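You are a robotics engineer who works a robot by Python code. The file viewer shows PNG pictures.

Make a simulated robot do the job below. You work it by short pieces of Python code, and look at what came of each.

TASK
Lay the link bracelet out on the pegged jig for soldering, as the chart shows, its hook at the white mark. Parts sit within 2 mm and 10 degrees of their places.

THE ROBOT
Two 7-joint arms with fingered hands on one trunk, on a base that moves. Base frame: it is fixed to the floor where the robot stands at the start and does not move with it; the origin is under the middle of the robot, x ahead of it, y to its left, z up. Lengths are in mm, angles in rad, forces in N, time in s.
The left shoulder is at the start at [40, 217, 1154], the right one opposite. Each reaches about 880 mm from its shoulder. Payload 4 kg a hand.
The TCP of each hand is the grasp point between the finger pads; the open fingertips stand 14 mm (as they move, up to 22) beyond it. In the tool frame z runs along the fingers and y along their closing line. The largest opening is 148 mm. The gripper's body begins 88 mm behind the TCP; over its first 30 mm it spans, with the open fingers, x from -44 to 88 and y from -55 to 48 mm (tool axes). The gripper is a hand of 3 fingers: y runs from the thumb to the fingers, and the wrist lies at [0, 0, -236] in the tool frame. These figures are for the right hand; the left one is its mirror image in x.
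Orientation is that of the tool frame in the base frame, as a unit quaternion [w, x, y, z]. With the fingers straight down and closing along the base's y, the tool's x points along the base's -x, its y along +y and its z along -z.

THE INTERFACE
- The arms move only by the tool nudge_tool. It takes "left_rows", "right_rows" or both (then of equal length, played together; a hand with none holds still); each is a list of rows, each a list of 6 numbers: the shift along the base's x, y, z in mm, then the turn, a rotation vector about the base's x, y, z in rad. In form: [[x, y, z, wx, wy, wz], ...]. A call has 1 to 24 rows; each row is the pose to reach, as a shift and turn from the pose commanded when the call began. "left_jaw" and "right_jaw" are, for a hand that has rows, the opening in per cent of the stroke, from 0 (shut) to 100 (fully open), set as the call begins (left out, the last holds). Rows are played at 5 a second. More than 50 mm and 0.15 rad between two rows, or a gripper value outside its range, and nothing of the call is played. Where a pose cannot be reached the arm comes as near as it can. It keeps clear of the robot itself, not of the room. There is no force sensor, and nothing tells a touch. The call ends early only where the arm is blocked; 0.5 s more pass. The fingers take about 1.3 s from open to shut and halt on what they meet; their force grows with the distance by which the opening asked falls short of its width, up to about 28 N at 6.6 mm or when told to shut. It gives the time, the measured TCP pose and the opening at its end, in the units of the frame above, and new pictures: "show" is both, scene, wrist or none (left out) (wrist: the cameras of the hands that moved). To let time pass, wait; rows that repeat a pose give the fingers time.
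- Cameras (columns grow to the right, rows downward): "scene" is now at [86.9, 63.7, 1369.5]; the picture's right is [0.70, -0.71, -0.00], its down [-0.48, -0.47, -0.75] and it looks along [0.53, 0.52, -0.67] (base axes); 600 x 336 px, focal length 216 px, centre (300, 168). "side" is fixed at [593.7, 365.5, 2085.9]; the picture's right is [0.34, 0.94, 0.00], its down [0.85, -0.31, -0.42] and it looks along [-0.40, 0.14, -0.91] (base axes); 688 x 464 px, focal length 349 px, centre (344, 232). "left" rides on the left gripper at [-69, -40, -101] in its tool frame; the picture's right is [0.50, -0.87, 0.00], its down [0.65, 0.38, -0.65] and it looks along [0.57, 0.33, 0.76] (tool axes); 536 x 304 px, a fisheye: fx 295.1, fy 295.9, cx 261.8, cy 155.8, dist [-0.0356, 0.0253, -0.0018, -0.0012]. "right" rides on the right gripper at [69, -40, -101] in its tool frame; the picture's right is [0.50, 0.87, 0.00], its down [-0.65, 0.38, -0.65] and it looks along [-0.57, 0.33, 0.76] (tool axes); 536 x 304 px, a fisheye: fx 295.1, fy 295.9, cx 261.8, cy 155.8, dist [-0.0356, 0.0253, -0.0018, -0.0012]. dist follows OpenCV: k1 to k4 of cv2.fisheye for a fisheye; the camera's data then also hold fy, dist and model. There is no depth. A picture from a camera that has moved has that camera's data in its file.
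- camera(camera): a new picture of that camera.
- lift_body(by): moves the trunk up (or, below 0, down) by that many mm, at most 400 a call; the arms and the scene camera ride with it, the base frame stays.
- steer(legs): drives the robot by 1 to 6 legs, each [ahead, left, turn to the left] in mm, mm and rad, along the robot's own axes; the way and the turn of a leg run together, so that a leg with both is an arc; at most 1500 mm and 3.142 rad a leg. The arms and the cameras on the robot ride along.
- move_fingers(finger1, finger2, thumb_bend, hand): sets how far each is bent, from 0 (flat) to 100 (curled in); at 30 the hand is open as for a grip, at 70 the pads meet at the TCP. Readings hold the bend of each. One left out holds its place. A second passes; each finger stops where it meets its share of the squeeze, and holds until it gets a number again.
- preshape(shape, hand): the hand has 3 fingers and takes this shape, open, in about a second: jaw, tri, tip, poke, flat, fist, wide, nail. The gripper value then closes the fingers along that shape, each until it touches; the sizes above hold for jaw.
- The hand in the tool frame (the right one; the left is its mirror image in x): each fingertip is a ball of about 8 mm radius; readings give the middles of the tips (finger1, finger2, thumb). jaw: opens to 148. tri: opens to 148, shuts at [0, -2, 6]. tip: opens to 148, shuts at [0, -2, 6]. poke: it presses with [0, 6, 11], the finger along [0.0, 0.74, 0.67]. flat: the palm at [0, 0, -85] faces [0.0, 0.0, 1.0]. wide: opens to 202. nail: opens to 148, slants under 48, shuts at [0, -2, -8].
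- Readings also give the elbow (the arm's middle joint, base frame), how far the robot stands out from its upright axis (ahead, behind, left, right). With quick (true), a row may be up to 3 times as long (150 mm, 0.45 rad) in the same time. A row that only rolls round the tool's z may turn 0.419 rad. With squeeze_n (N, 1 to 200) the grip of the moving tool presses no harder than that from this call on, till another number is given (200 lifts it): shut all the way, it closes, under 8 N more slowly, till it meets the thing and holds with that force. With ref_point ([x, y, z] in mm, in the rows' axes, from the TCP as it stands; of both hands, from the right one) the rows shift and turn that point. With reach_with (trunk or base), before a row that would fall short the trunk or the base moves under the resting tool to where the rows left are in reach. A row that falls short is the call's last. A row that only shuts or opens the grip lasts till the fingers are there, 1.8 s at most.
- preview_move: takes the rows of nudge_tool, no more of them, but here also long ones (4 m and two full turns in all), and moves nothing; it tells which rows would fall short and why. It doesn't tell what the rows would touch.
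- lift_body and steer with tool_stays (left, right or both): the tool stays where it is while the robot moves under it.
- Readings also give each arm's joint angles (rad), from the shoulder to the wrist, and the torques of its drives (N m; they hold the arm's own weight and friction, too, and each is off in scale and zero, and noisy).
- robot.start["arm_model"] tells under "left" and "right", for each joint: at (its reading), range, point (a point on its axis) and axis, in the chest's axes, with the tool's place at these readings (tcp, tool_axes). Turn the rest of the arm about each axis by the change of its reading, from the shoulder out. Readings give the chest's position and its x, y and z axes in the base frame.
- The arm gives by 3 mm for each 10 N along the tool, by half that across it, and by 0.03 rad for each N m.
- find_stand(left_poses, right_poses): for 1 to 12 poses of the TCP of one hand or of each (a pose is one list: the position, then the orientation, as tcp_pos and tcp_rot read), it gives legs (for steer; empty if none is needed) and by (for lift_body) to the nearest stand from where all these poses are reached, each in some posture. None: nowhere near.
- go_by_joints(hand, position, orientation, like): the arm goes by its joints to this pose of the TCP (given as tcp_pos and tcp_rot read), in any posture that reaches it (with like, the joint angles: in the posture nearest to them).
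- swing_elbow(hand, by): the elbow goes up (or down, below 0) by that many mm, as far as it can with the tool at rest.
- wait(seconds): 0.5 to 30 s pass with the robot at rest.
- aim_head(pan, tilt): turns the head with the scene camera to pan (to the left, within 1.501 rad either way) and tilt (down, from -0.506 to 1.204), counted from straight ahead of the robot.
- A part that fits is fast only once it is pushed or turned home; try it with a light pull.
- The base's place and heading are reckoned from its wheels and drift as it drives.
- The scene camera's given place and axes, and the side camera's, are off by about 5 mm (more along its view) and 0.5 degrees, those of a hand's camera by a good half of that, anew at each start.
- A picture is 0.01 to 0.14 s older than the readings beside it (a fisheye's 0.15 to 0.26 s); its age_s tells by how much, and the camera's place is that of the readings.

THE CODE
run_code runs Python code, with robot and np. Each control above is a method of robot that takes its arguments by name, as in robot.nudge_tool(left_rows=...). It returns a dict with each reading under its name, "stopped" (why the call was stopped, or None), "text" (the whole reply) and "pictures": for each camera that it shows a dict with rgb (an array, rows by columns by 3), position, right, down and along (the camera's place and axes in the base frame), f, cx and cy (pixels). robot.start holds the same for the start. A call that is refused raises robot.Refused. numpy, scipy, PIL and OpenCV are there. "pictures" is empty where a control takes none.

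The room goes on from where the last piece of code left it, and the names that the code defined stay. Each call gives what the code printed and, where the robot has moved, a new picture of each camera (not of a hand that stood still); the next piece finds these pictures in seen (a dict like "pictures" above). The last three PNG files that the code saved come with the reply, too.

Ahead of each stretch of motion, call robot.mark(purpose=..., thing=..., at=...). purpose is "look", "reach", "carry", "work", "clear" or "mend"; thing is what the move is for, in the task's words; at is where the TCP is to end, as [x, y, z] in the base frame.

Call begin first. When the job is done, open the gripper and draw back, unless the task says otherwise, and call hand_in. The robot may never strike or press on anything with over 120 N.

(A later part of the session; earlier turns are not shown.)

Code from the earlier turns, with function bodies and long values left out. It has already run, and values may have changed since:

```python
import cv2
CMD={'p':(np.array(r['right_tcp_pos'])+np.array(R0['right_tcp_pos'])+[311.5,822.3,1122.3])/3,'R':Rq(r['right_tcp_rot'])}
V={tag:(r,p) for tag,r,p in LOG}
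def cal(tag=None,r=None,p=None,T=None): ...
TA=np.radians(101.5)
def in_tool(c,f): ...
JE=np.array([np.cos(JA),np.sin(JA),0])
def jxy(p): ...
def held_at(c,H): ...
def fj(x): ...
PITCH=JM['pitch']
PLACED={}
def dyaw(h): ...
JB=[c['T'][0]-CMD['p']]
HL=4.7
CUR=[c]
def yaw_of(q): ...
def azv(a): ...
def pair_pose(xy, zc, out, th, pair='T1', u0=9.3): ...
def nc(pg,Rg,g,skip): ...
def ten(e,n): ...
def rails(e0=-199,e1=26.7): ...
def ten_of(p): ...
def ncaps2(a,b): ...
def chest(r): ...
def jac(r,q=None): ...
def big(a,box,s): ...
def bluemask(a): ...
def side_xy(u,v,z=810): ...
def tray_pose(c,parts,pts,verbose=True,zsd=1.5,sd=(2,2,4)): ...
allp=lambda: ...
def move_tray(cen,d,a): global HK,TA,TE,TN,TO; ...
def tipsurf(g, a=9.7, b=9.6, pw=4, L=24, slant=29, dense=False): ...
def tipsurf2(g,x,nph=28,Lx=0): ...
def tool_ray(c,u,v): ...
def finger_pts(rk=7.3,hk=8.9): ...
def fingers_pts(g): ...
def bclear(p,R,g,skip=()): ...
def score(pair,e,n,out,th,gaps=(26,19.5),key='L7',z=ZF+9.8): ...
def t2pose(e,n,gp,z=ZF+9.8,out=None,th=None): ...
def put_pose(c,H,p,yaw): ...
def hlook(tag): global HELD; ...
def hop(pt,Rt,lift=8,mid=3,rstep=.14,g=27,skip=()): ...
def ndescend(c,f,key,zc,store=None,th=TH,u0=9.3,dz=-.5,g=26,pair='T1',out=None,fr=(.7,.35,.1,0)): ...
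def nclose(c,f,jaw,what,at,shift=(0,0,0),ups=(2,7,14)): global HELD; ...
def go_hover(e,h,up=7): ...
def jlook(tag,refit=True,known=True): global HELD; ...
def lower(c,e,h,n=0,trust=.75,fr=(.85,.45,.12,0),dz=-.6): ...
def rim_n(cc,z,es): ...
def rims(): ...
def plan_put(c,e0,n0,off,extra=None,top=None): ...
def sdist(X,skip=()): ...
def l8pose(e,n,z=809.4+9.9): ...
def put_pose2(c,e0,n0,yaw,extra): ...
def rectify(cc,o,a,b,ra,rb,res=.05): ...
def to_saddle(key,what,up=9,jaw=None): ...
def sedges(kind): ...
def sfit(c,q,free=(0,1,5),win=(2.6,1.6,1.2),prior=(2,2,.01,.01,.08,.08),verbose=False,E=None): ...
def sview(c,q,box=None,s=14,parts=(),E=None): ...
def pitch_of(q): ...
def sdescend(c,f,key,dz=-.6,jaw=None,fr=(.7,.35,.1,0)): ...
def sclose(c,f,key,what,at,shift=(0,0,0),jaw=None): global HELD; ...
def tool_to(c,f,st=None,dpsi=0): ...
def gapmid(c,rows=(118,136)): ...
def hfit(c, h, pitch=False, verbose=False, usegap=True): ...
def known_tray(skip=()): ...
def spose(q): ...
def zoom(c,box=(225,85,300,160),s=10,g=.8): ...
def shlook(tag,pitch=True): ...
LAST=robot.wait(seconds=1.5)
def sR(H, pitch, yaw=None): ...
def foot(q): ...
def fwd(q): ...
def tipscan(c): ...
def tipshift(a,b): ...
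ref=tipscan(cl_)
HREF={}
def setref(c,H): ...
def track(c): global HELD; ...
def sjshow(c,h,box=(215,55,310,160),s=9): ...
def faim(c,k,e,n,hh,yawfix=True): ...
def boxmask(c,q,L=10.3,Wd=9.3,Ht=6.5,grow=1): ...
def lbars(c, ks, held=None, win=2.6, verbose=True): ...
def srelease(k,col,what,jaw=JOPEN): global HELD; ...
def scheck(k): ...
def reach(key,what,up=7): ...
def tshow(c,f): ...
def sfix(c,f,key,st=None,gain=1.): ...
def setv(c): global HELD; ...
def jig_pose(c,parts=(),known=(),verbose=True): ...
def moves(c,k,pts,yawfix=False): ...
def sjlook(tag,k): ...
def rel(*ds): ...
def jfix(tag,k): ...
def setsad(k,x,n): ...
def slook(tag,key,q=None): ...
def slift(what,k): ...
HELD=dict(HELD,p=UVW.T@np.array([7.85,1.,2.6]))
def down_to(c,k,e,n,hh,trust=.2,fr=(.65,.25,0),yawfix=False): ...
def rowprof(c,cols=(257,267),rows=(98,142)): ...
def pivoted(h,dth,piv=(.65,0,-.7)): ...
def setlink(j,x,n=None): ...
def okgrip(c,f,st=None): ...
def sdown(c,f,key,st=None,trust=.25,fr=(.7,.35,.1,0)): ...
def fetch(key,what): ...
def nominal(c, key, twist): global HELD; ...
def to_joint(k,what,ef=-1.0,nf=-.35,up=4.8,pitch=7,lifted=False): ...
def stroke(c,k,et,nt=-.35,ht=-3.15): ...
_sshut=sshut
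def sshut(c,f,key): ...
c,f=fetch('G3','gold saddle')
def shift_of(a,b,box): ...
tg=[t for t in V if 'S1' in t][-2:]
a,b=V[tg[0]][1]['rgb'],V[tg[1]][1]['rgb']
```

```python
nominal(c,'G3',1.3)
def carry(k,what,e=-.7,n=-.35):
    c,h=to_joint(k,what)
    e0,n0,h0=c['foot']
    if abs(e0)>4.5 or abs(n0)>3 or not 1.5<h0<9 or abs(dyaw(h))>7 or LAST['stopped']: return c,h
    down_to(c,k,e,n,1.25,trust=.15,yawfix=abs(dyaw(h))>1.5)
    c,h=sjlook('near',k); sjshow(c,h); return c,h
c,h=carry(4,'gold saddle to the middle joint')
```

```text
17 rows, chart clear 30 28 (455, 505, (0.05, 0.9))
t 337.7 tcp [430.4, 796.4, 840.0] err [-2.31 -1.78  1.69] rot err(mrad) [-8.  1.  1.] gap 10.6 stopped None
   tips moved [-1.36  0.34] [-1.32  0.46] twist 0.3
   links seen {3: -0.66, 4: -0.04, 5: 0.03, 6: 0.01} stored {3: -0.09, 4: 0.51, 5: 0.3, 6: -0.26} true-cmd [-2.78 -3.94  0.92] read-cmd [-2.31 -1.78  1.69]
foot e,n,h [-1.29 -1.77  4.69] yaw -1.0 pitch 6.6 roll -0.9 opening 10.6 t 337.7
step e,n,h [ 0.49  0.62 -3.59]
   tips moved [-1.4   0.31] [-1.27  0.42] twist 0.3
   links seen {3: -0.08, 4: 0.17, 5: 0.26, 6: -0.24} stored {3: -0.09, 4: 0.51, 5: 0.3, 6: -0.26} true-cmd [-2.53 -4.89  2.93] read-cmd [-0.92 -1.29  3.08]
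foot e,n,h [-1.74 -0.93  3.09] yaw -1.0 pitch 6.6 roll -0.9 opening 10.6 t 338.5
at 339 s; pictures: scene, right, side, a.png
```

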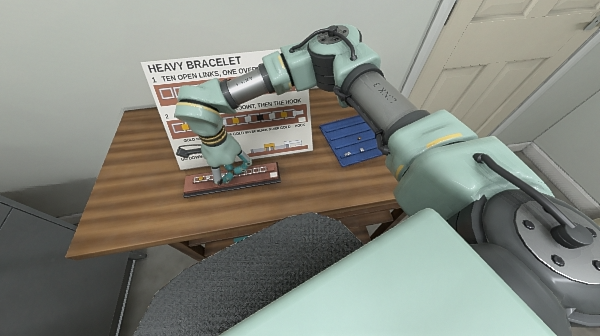

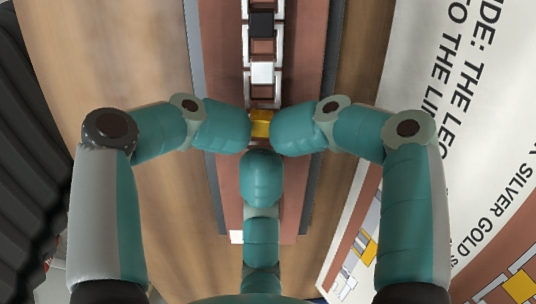

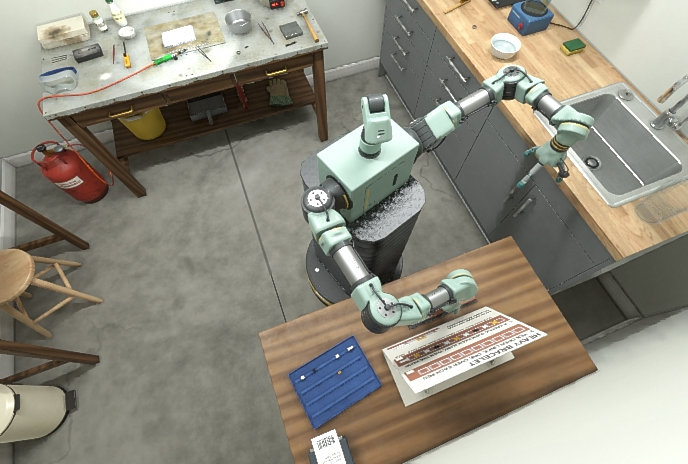

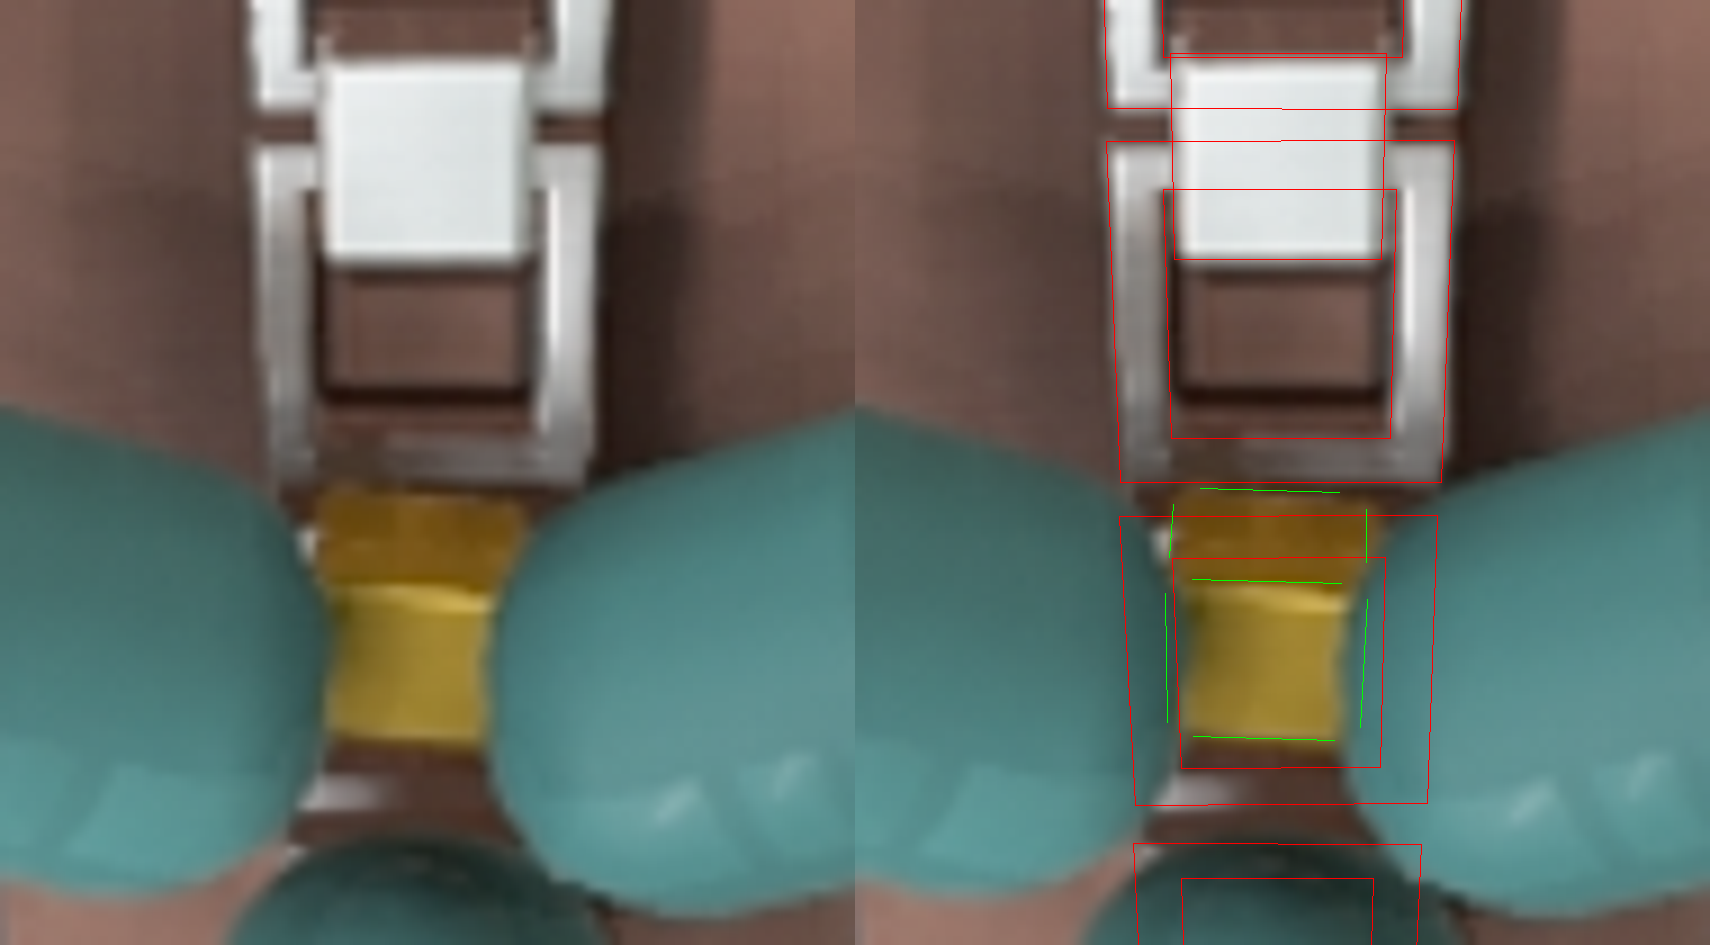

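```python
rel((.4,.3,-.7),(.55,.35,-1.5))
c,h=sjlook('near',4); sjshow(c,h)
```

```text
tips moved [-1.35  0.33] [-1.29  0.47] twist 0.4
   links seen {4: 0.72, 5: 0.22, 6: -0.18} stored {4: 0.51, 5: 0.3, 6: -0.26} true-cmd [-1.64 -3.99  1.49] read-cmd [-1.26 -2.05  1.48]
foot e,n,h [-0.32  0.35  0.17] yaw -1.0 pitch 6.6 roll -0.9 opening 10.6 t 339.3
at 339 s; pictures: scene, side, a.png
```

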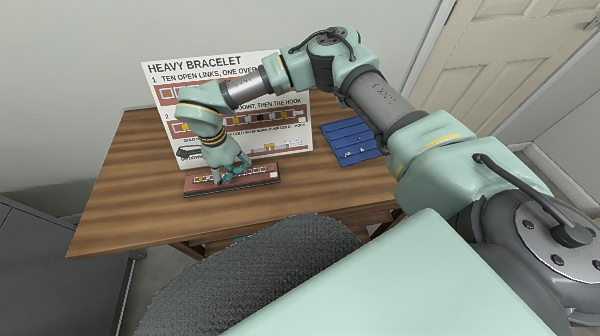

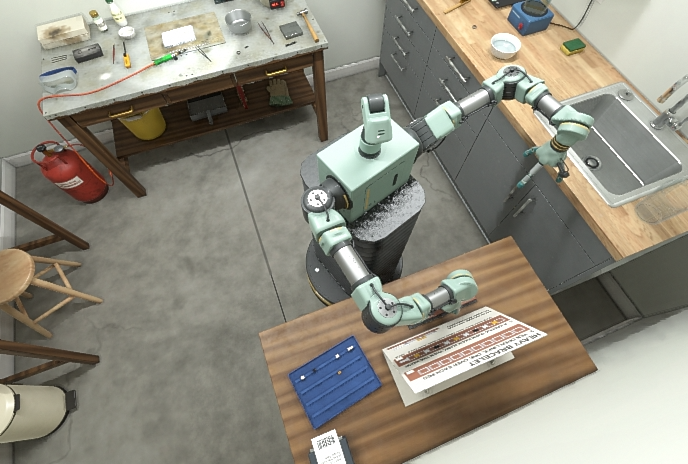

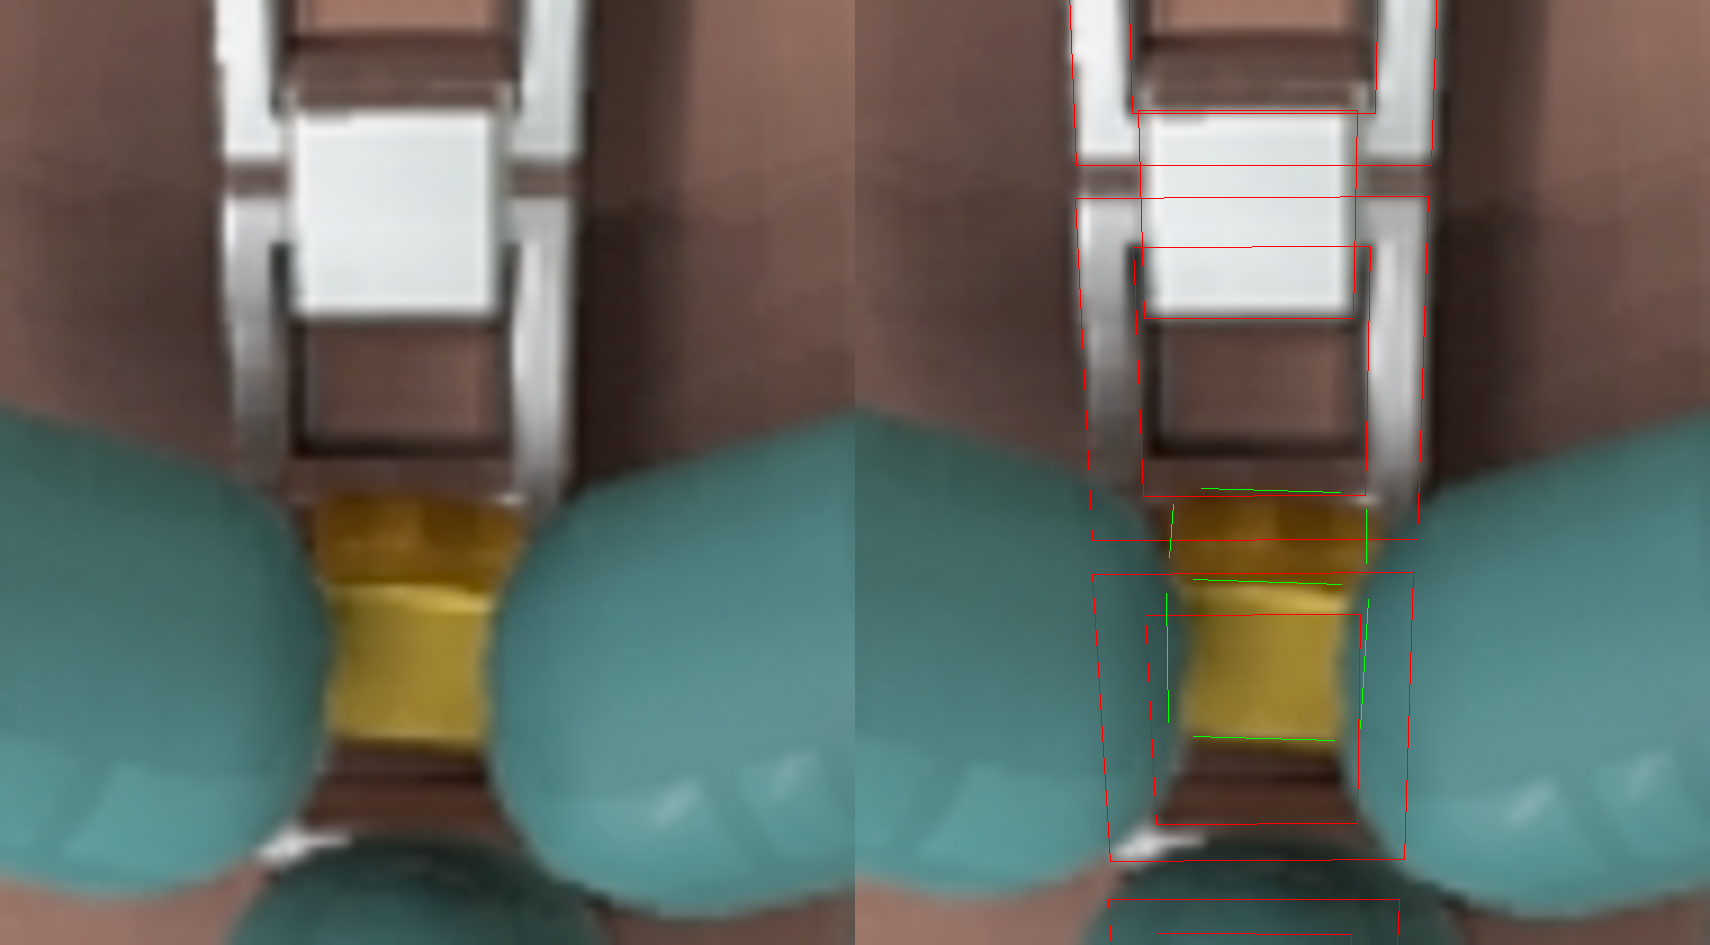

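```python
rel((0,-.6,0),(0,-1.0,0))
c,h=sjlook('near',4); sjshow(c,h)
```

```text
tips moved [-1.37  0.33] [-1.2   0.47] twist 0.4
   links seen {4: 0.79, 5: 0.33, 6: -0.29} stored {4: 0.51, 5: 0.3, 6: -0.26} true-cmd [-1.72 -4.01  0.26] read-cmd [ 0.44 -2.12  0.88]
foot e,n,h [-0.34 -0.72 -1.06] yaw -1.0 pitch 6.6 roll -0.9 opening 10.6 t 340.2
at 340 s; pictures: scene, side, a.png
```

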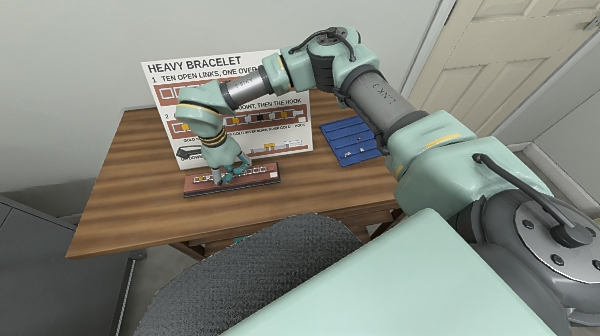

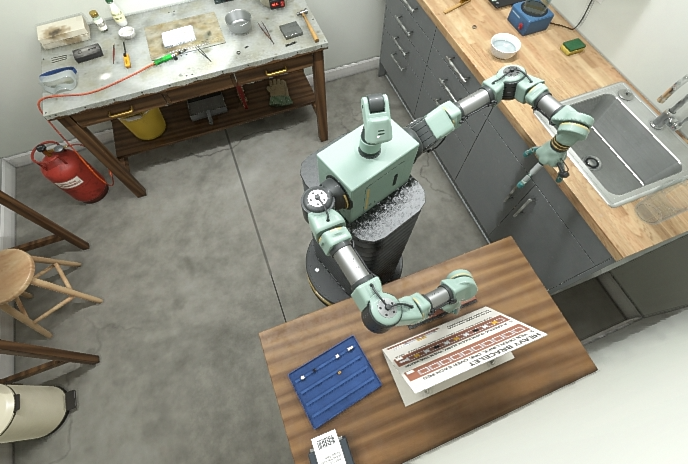

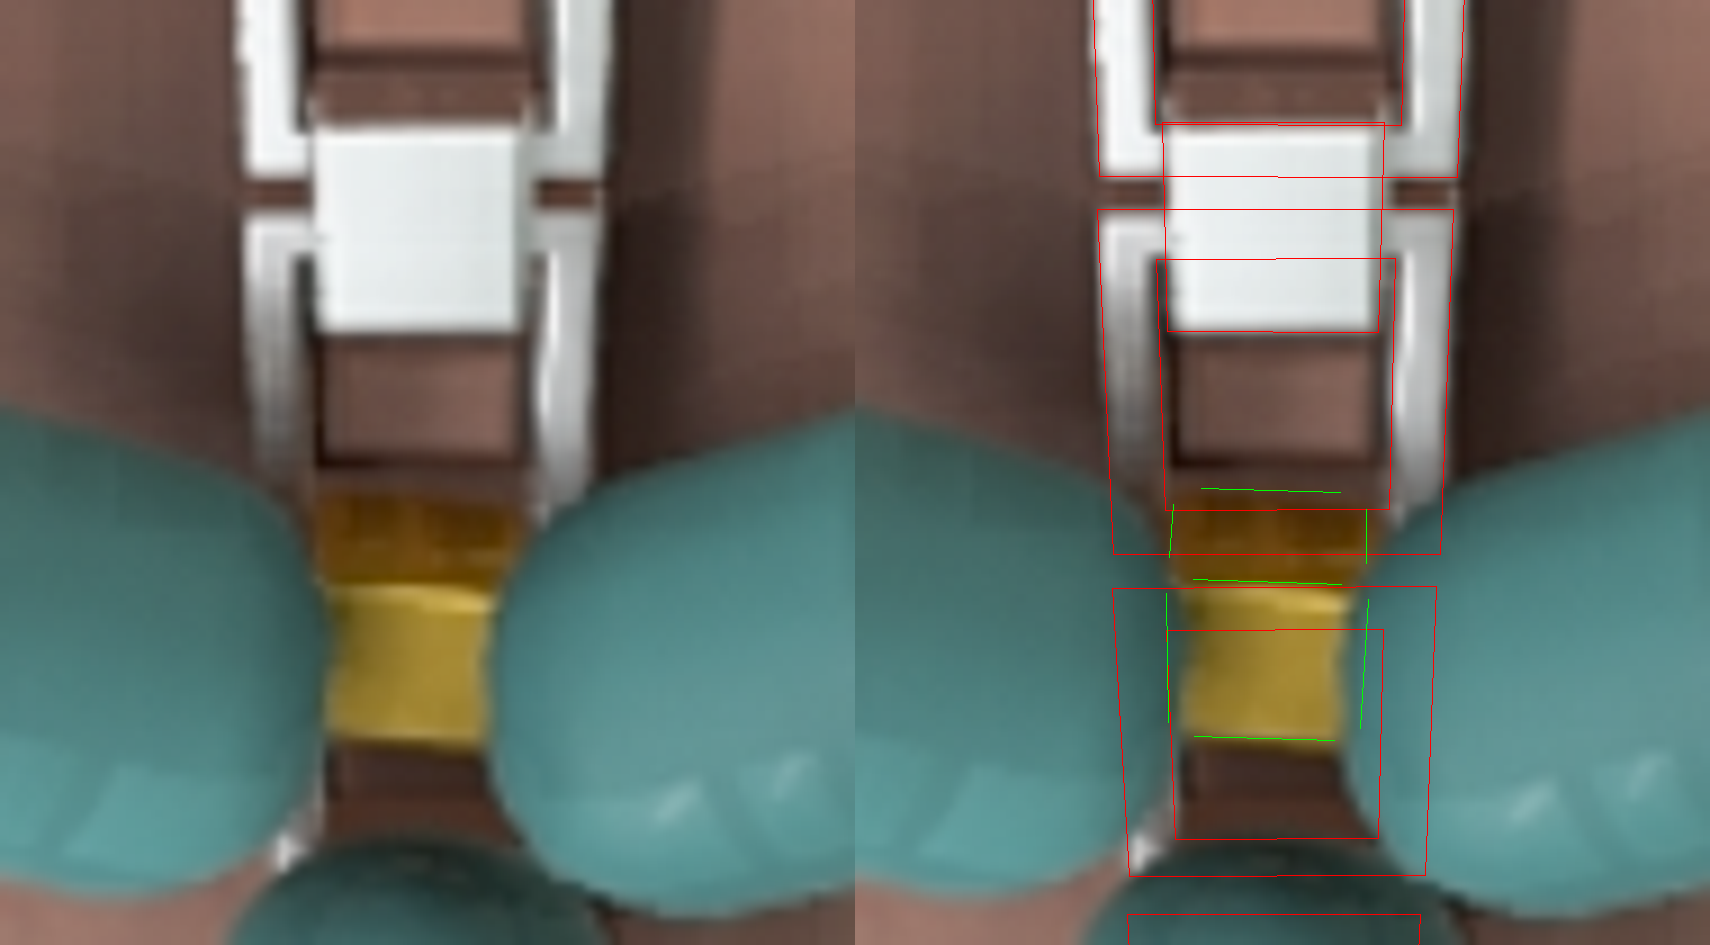

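```python
rel((.45,.1,-.4),(.5,.1,-1.6),(.5,.1,-2.7))
c,h=sjlook('seat',4); sjshow(c,h)
```

```text
tips moved [-1.23  0.46] [-1.03  0.01] twist -1.2
   links seen {5: 0.12, 6: -0.08} stored {5: 0.3, 6: -0.26} true-cmd [-2.16 -4.37  0.39] read-cmd [-2.64 -2.42  0.68]
foot e,n,h [-0.14 -1.13 -3.68] yaw 0.1 pitch 6.7 roll -0.0 opening 10.7 t 341.2
at 341 s; pictures: scene, side, a.png
```

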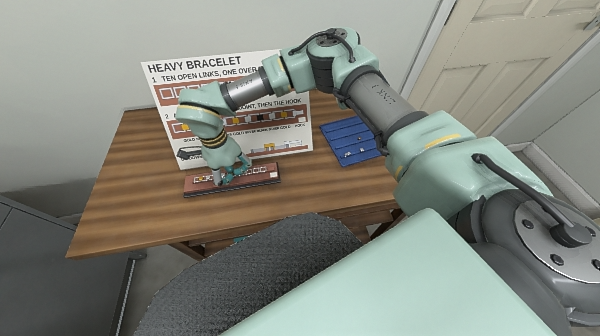

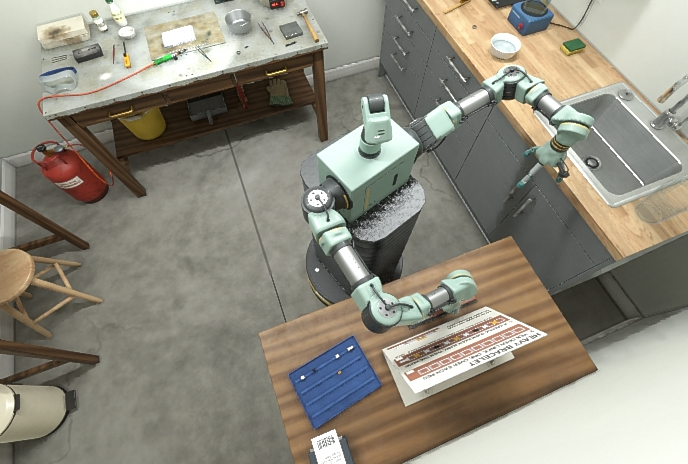

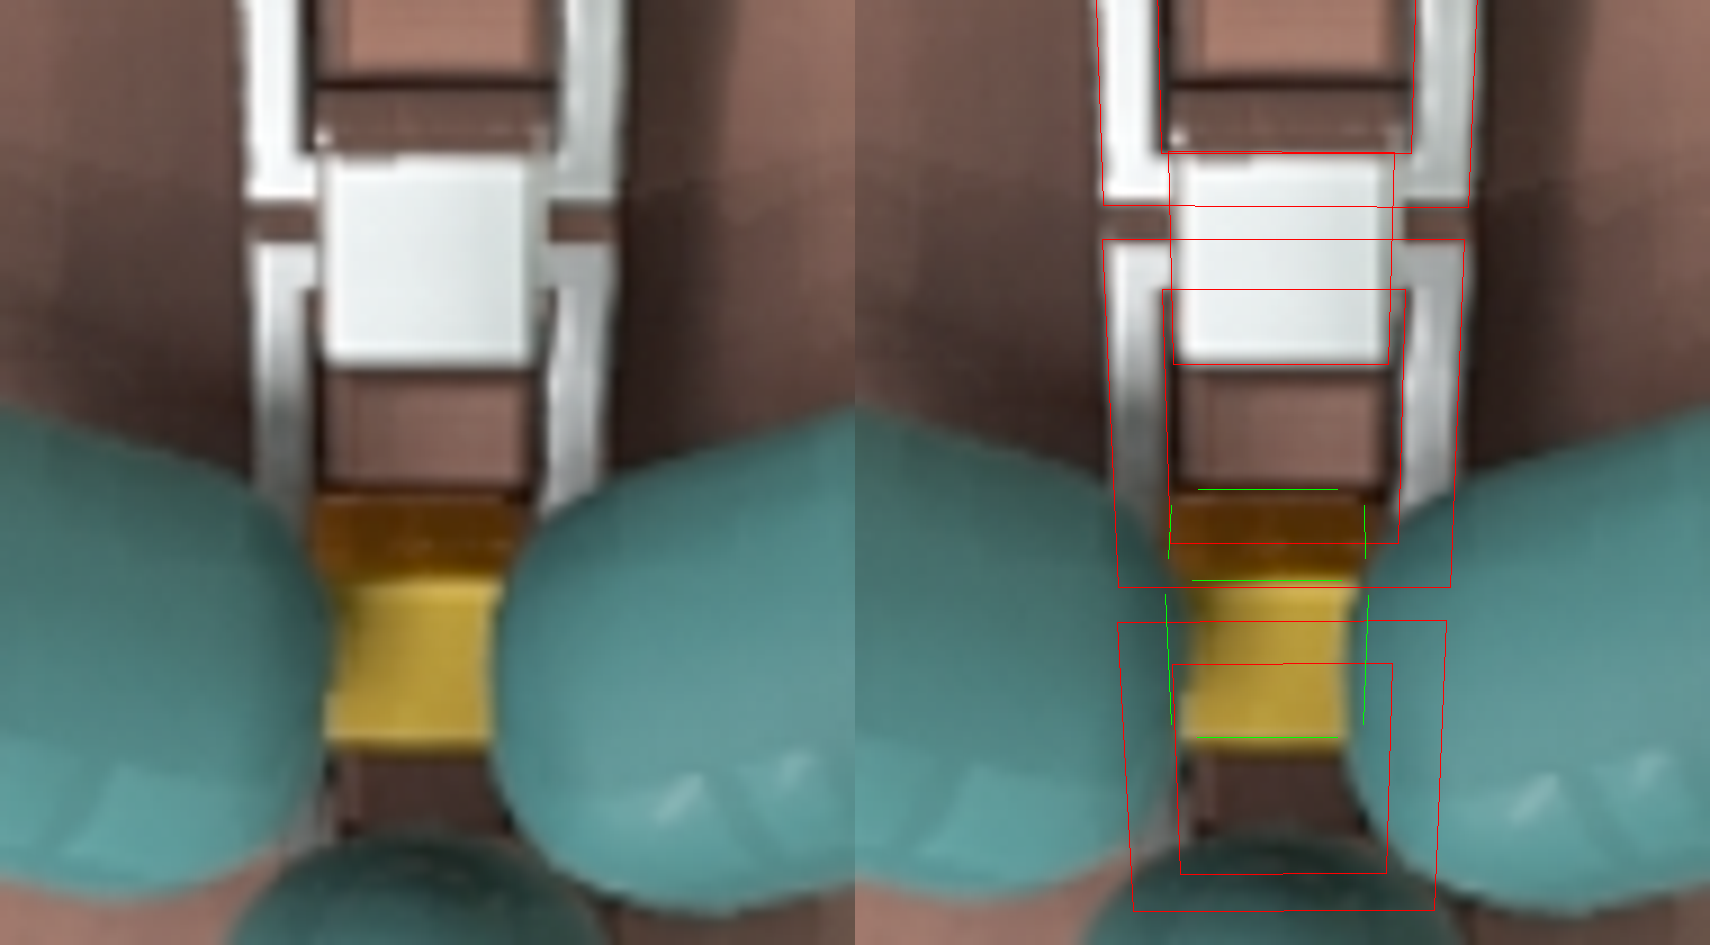

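```python
c,g=srelease(4,'gold','gold saddle on the middle joint')
```

```text
links seen {4: 0.27, 5: 0.07, 6: -0.26} stored {4: 0.51, 5: 0.3, 6: -0.26}
   edges {0: (7, 0.2), 1: (2, 0.98), 2: (7, -0.27), 3: (4, 0.61), 4: (7, -0.33)}
saddle 4 at [ 0.08 -1.19  8.  ] yaw -3.7 rms 0.53
at 343 s; pictures: scene, right, side, a.png
```

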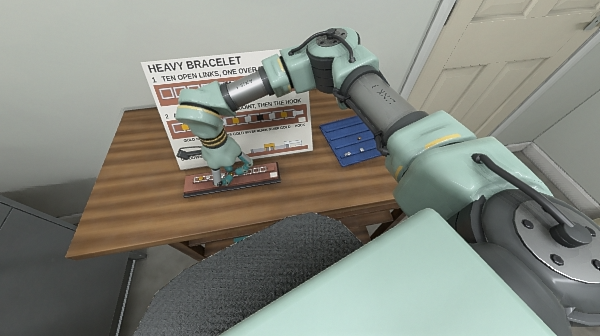

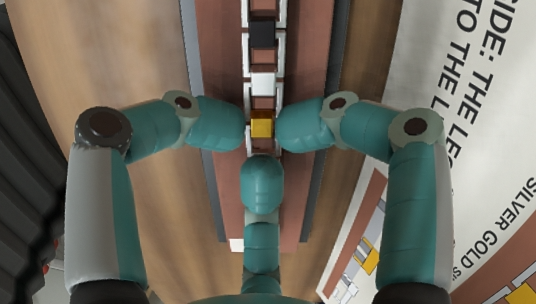

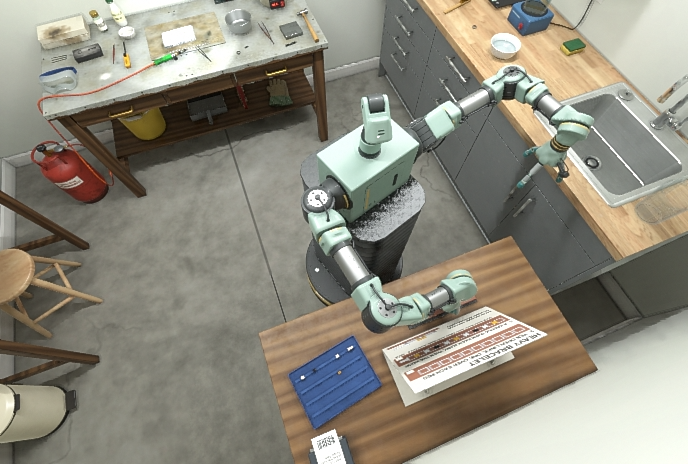

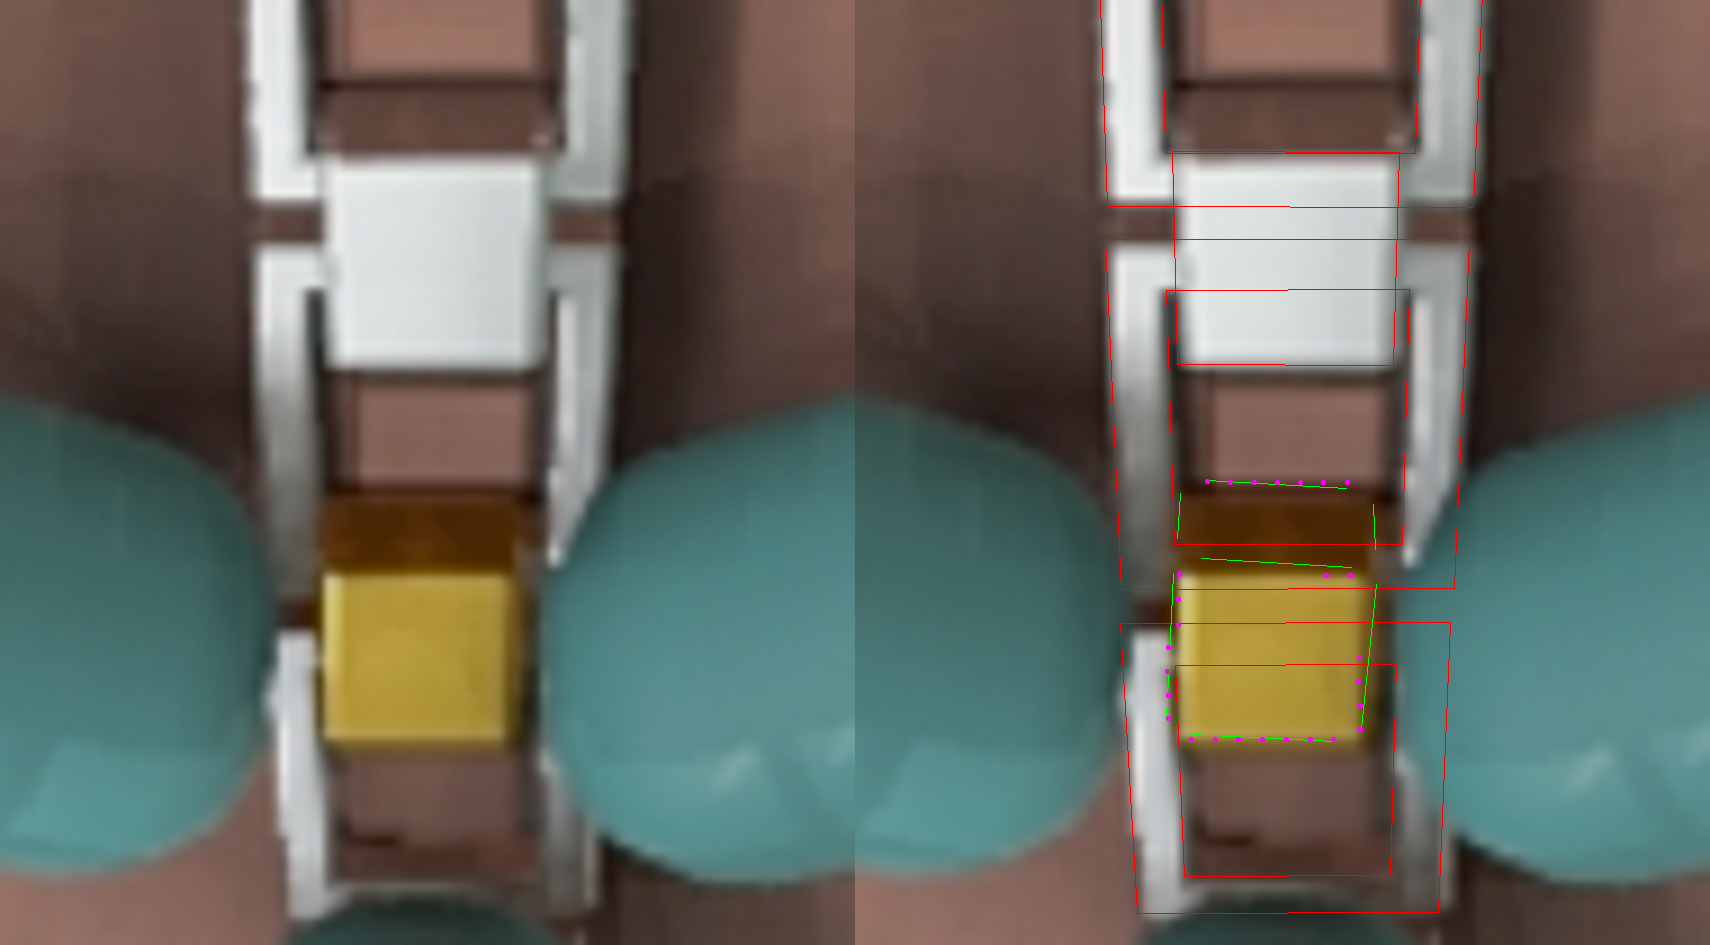

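```python
setlink(5,.05); setlink(4,.2); setsad(4,-.1,-1.); setsad(5,-.2,-.45)
ST=np.array([8.8,.6,1.9]); SD_OFF=np.array([.2,-.6,3.5])
def okgrip(c,f,st=None):
    st=ST if st is None else st; a,b=in_tool(c,f); d=a-st
    return -2<d[0]<1.8 and abs(d[1])<1.4 and -.75<d[2]<1.05
c,f=fetch('S3','silver saddle')
```

```text
14 rows, chart clear 20 19 (470, 520, (0.05, 0.7))
t 346.3 tcp [475.1, 385.1, 825.5] err [-0.38 -0.97  2.79] rot err(mrad) [-2.  1. -4.] gap 16.4 stopped None
(pictures until still: 12 )
saddle [-44.5  -39.71 816.  ] de -0.59 yaw 1.0 in tool [ 9.93 -0.49  9.6 ] rms 0.56 41 true-cmd [ 0.98 -0.44  4.21] read-cmd [-0.38 -0.97  2.79]
step [-0.48 -0.07 -7.07]
saddle [-44.5  -39.64 816.  ] de -0.8 yaw 1.5 in tool [ 8.21 -0.39  2.03] rms 0.4 36 true-cmd [1.32 0.24 3.54] read-cmd [ 1.5  -1.11  2.57]
t 348.8 tcp [476.0, 384.8, 818.0] err [ 1.   -1.21  2.37] rot err(mrad) [-2.  1. -4.] gap 9.9 stopped None
(pictures until still: 8 )
tray fix [-0.37 -0.07 -0.13 -0.69 -0.81  6.83] sd [0.38 1.97 0.31] edges 34 pts 0 rms 0.56
   edges {0: (7, 0.12), 1: (7, -0.44), 2: (6, 0.17), 3: (2, -1.35), 4: (3, 0.41)}
before [ 8.21 -0.39  2.03] held uvw [7.33 0.42 2.03] yaw -1.5 rms 0.54 gap [249.8 269.8] 9.9 vs first grip [[-0.96, -0.1], [-0.26, 2.3]]
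twist 2.2
uvw [7.33 0.33 2.03]
at 349 s; pictures: scene, right, side, a.png
```

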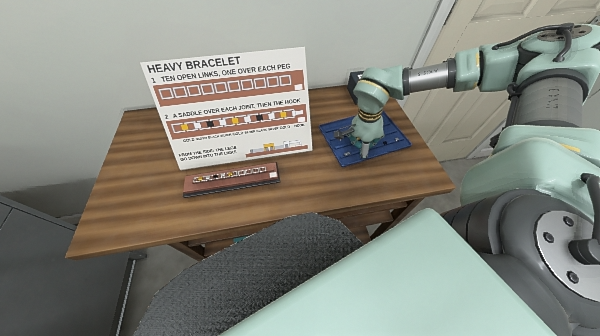

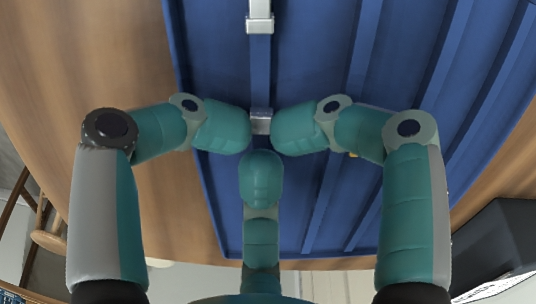

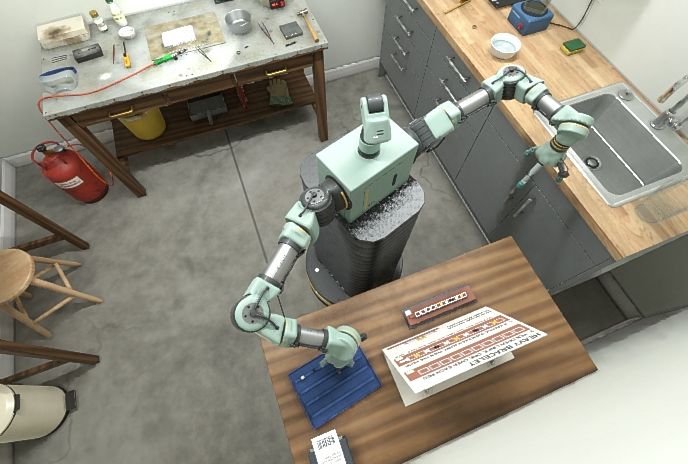

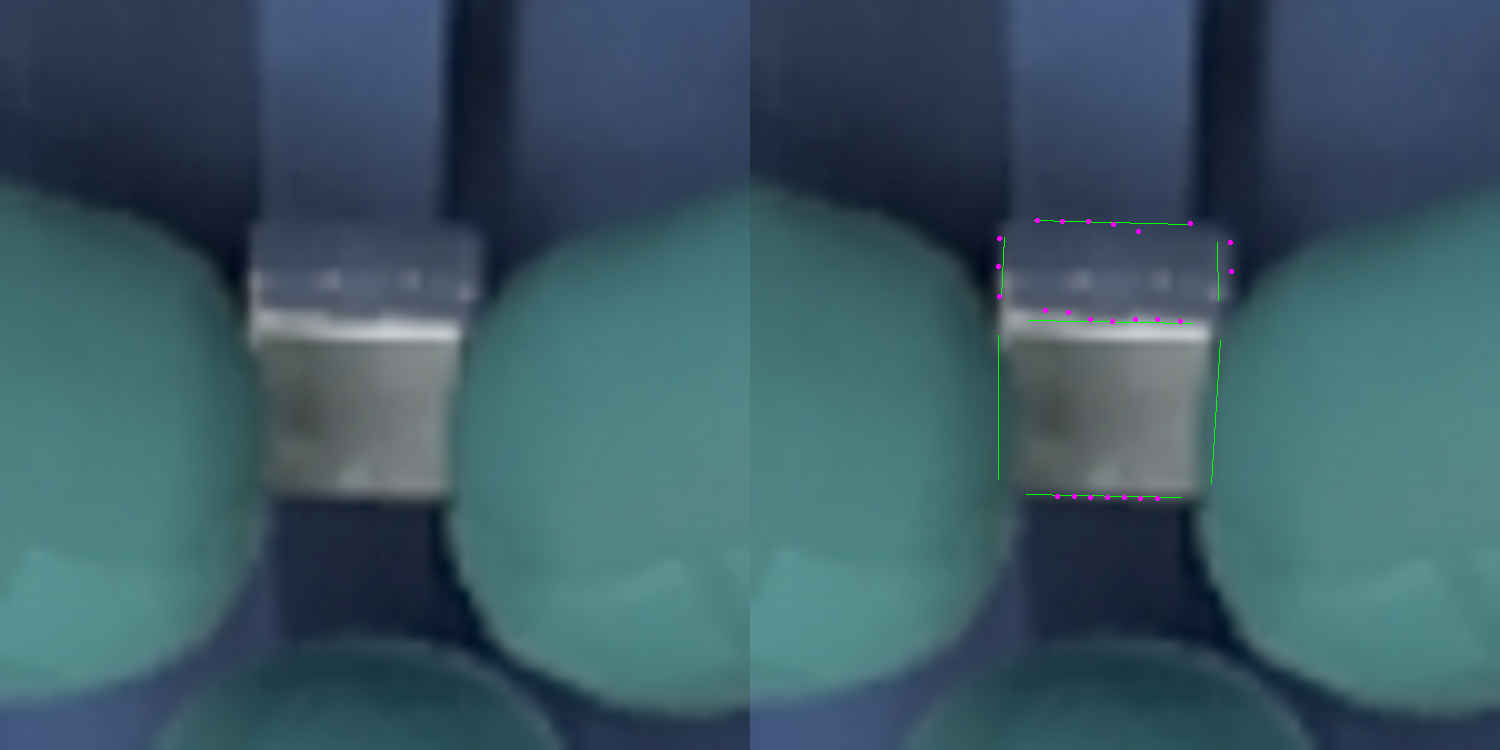

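```python
JD=np.array([-1.9,-4.0,1.2])
c,h=carry(3,'silver saddle to its joint',e=-.8,n=-.4)
```

```text
14 rows, chart clear 31 31 (455, 505, (0.05, 0.9))
t 353.0 tcp [433.0, 778.4, 838.5] err [-1.04  1.01 -1.03] rot err(mrad) [-6.  2. -1.] gap 9.5 stopped None
   tips moved [ 1.35 -0.4 ] [ 0.76 -0.64] twist -0.6
   links seen {2: 0.97, 3: -0.64, 4: 0.34, 5: -0.1} stored {2: 0.72, 3: -0.09, 4: 0.2, 5: 0.05} true-cmd [-2.75 -2.28 -1.11] read-cmd [-1.04  1.01 -1.03]
foot e,n,h [ 0.86 -0.55  2.3 ] yaw -1.1 pitch 6.7 roll -0.8 opening 9.5 t 353.0
step e,n,h [-0.18 -0.53 -3.01]
   tips moved [ 1.42 -0.37] [ 0.92 -0.67] twist -0.8
   links seen {} stored {} true-cmd [-2.62 -1.75  0.25] read-cmd [ 0.09 -1.    0.49]
foot e,n,h [ 1.21 -0.91  0.65] yaw -1.0 pitch 6.7 roll -0.7 opening 9.5 t 354.0
at 354 s; pictures: scene, right, side, a.png
```

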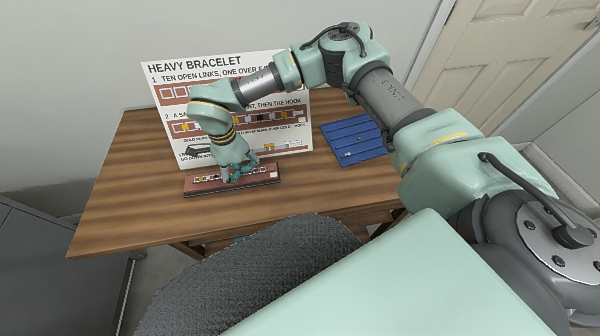

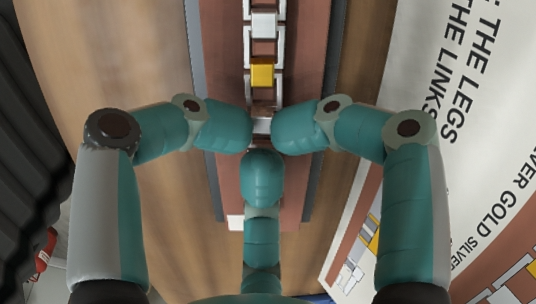

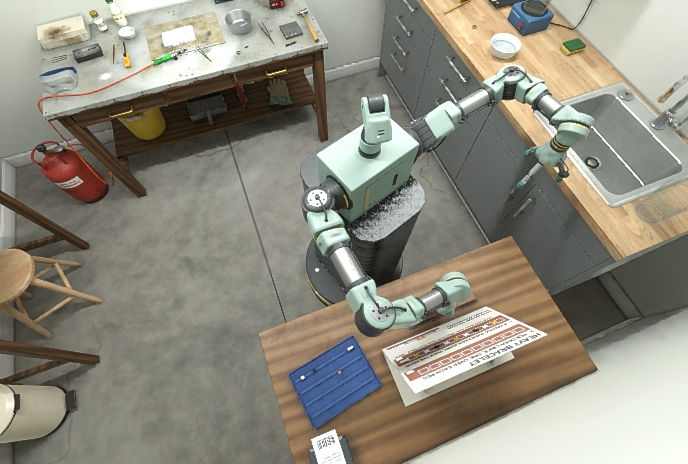

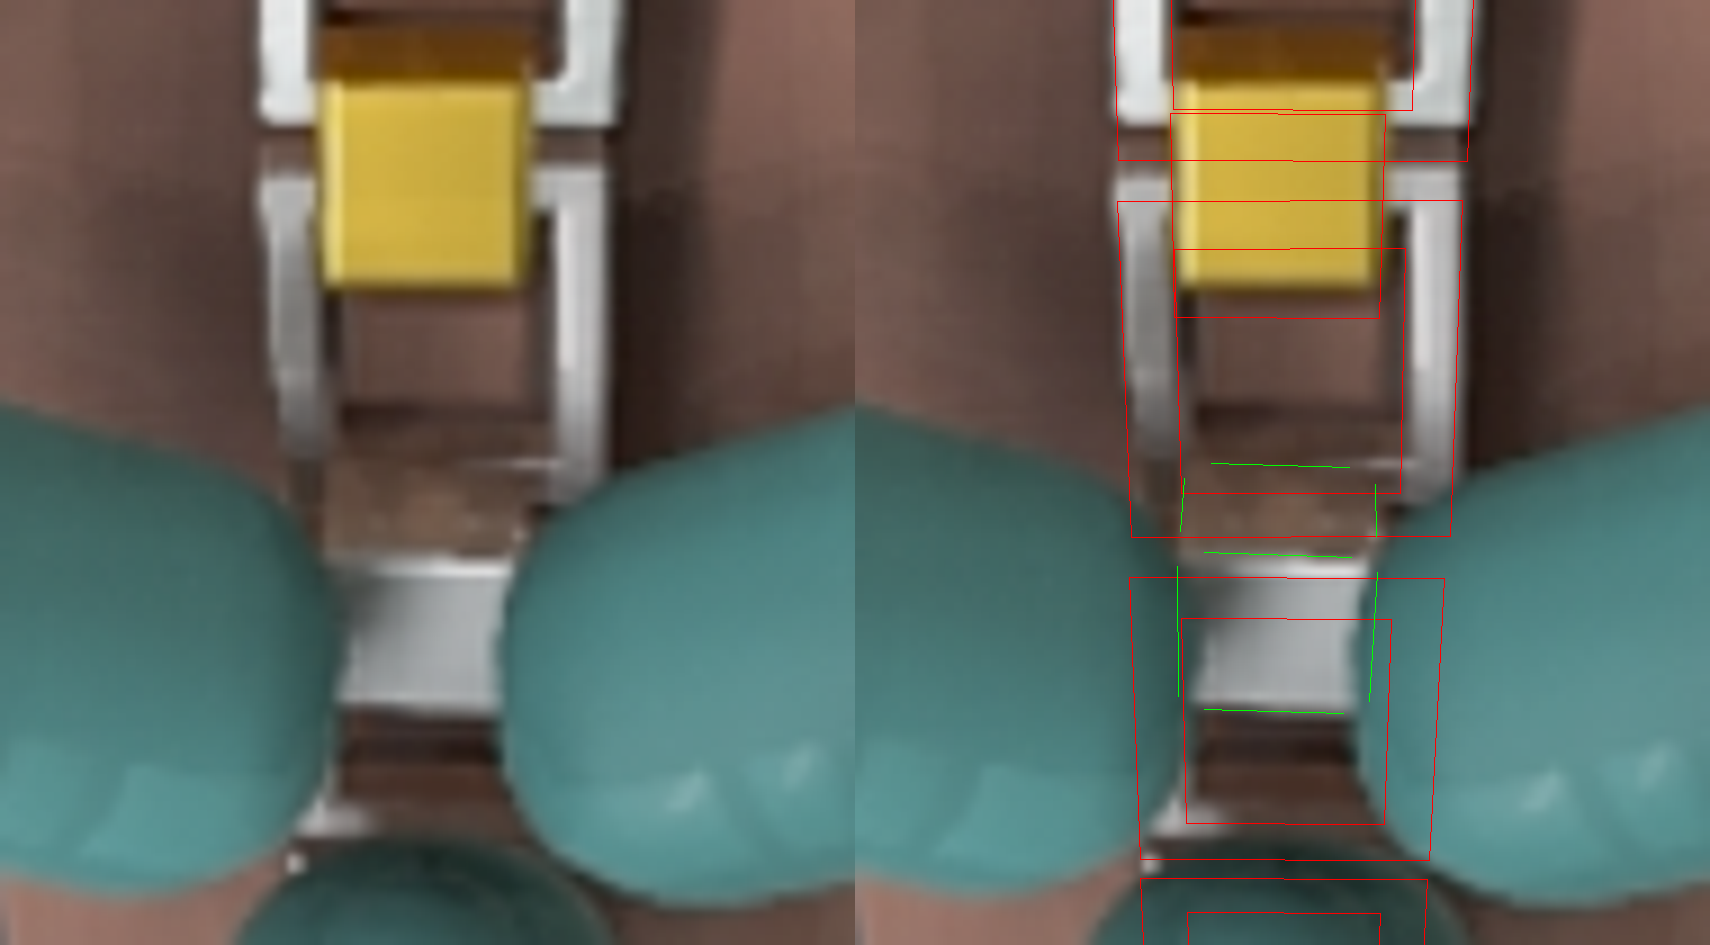

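```python
def ealign(c,k,hfun,use_fn):
    best=None
    for s in (0,-1,1,-2,2,-3,3):
        cc=dict(c); cc.update(cal(p=c,T=(c['T'][0]+s*JE,c['T'][1]))); res,pts=lbars(cc,(k-1,k,k+1,k+2),hfun(cc),verbose=False)
        sc_=len(pts)-.5*abs(s)
        if best is None or sc_>best[0]: best=(sc_,cc)
    c=best[1]
    for it in range(3):
        res,pts=lbars(c,(k-1,k,k+1,k+2),hfun(c),verbose=False); st={j:jxy(PLACED[f'L{j}']['p'])[0]-j*PITCH for j in res}
        use=[j for j in res if use_fn(j)] or list(res)
        de=np.mean([res[j]-st[j] for j in use]) if res else 0.
        if it<2: c.update(cal(p=c,T=(c['T'][0]-de*JE,c['T'][1])))
    JB[0]=c['T'][0]-CMD['p']; c['links']=res; CUR[0]=c
    print('   links seen',{j:round(float(v),2) for j,v in res.items()},'stored',{j:round(float(v),2) for j,v in st.items()},len(pts),'true-cmd',JB[0]); return c
import io,contextlib
def sjlook(tag,k):
    with contextlib.redirect_stdout(io.StringIO()): c=jlook(tag,refit=False)
    track(c); c=ealign(c,k,lambda cc:held_at(cc,HELD),lambda j:j>k); h=held_at(c,HELD); R_=fwd(h)
    c['foot']=jxy(foot(h))-[(k+.5)*PITCH,0,HL]
    print('foot e,n,h',np.round(c['foot'],2),'yaw',round(dyaw(h),1),'pitch',round(np.degrees(np.arcsin(R_[2,0])),1),'roll',round(np.degrees(np.arcsin(R_[2,1])),1),'opening',LAST['right_finger_gap'],'t',LAST['time'])
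    return c,h
def jfix(tag,k):
    with contextlib.redirect_stdout(io.StringIO()): c=jlook(tag,refit=False)
    return ealign(c,k,lambda cc:None,lambda j:j in(k-1,k+2))
c,h=sjlook('near',3); sjshow(c,h)
```

```text
tips moved [ 1.38 -0.4 ] [ 0.94 -0.65] twist -0.7
   links seen {2: 1.29, 3: -0.27, 4: 0.26, 5: -0.01} stored {2: 0.72, 3: -0.09, 4: 0.2, 5: 0.05} 28 true-cmd [-2.57 -3.57  0.26]
foot e,n,h [-0.6  -0.91  0.66] yaw -1.1 pitch 6.7 roll -0.8 opening 9.5 t 354.0
at 354 s; pictures: a.png
```

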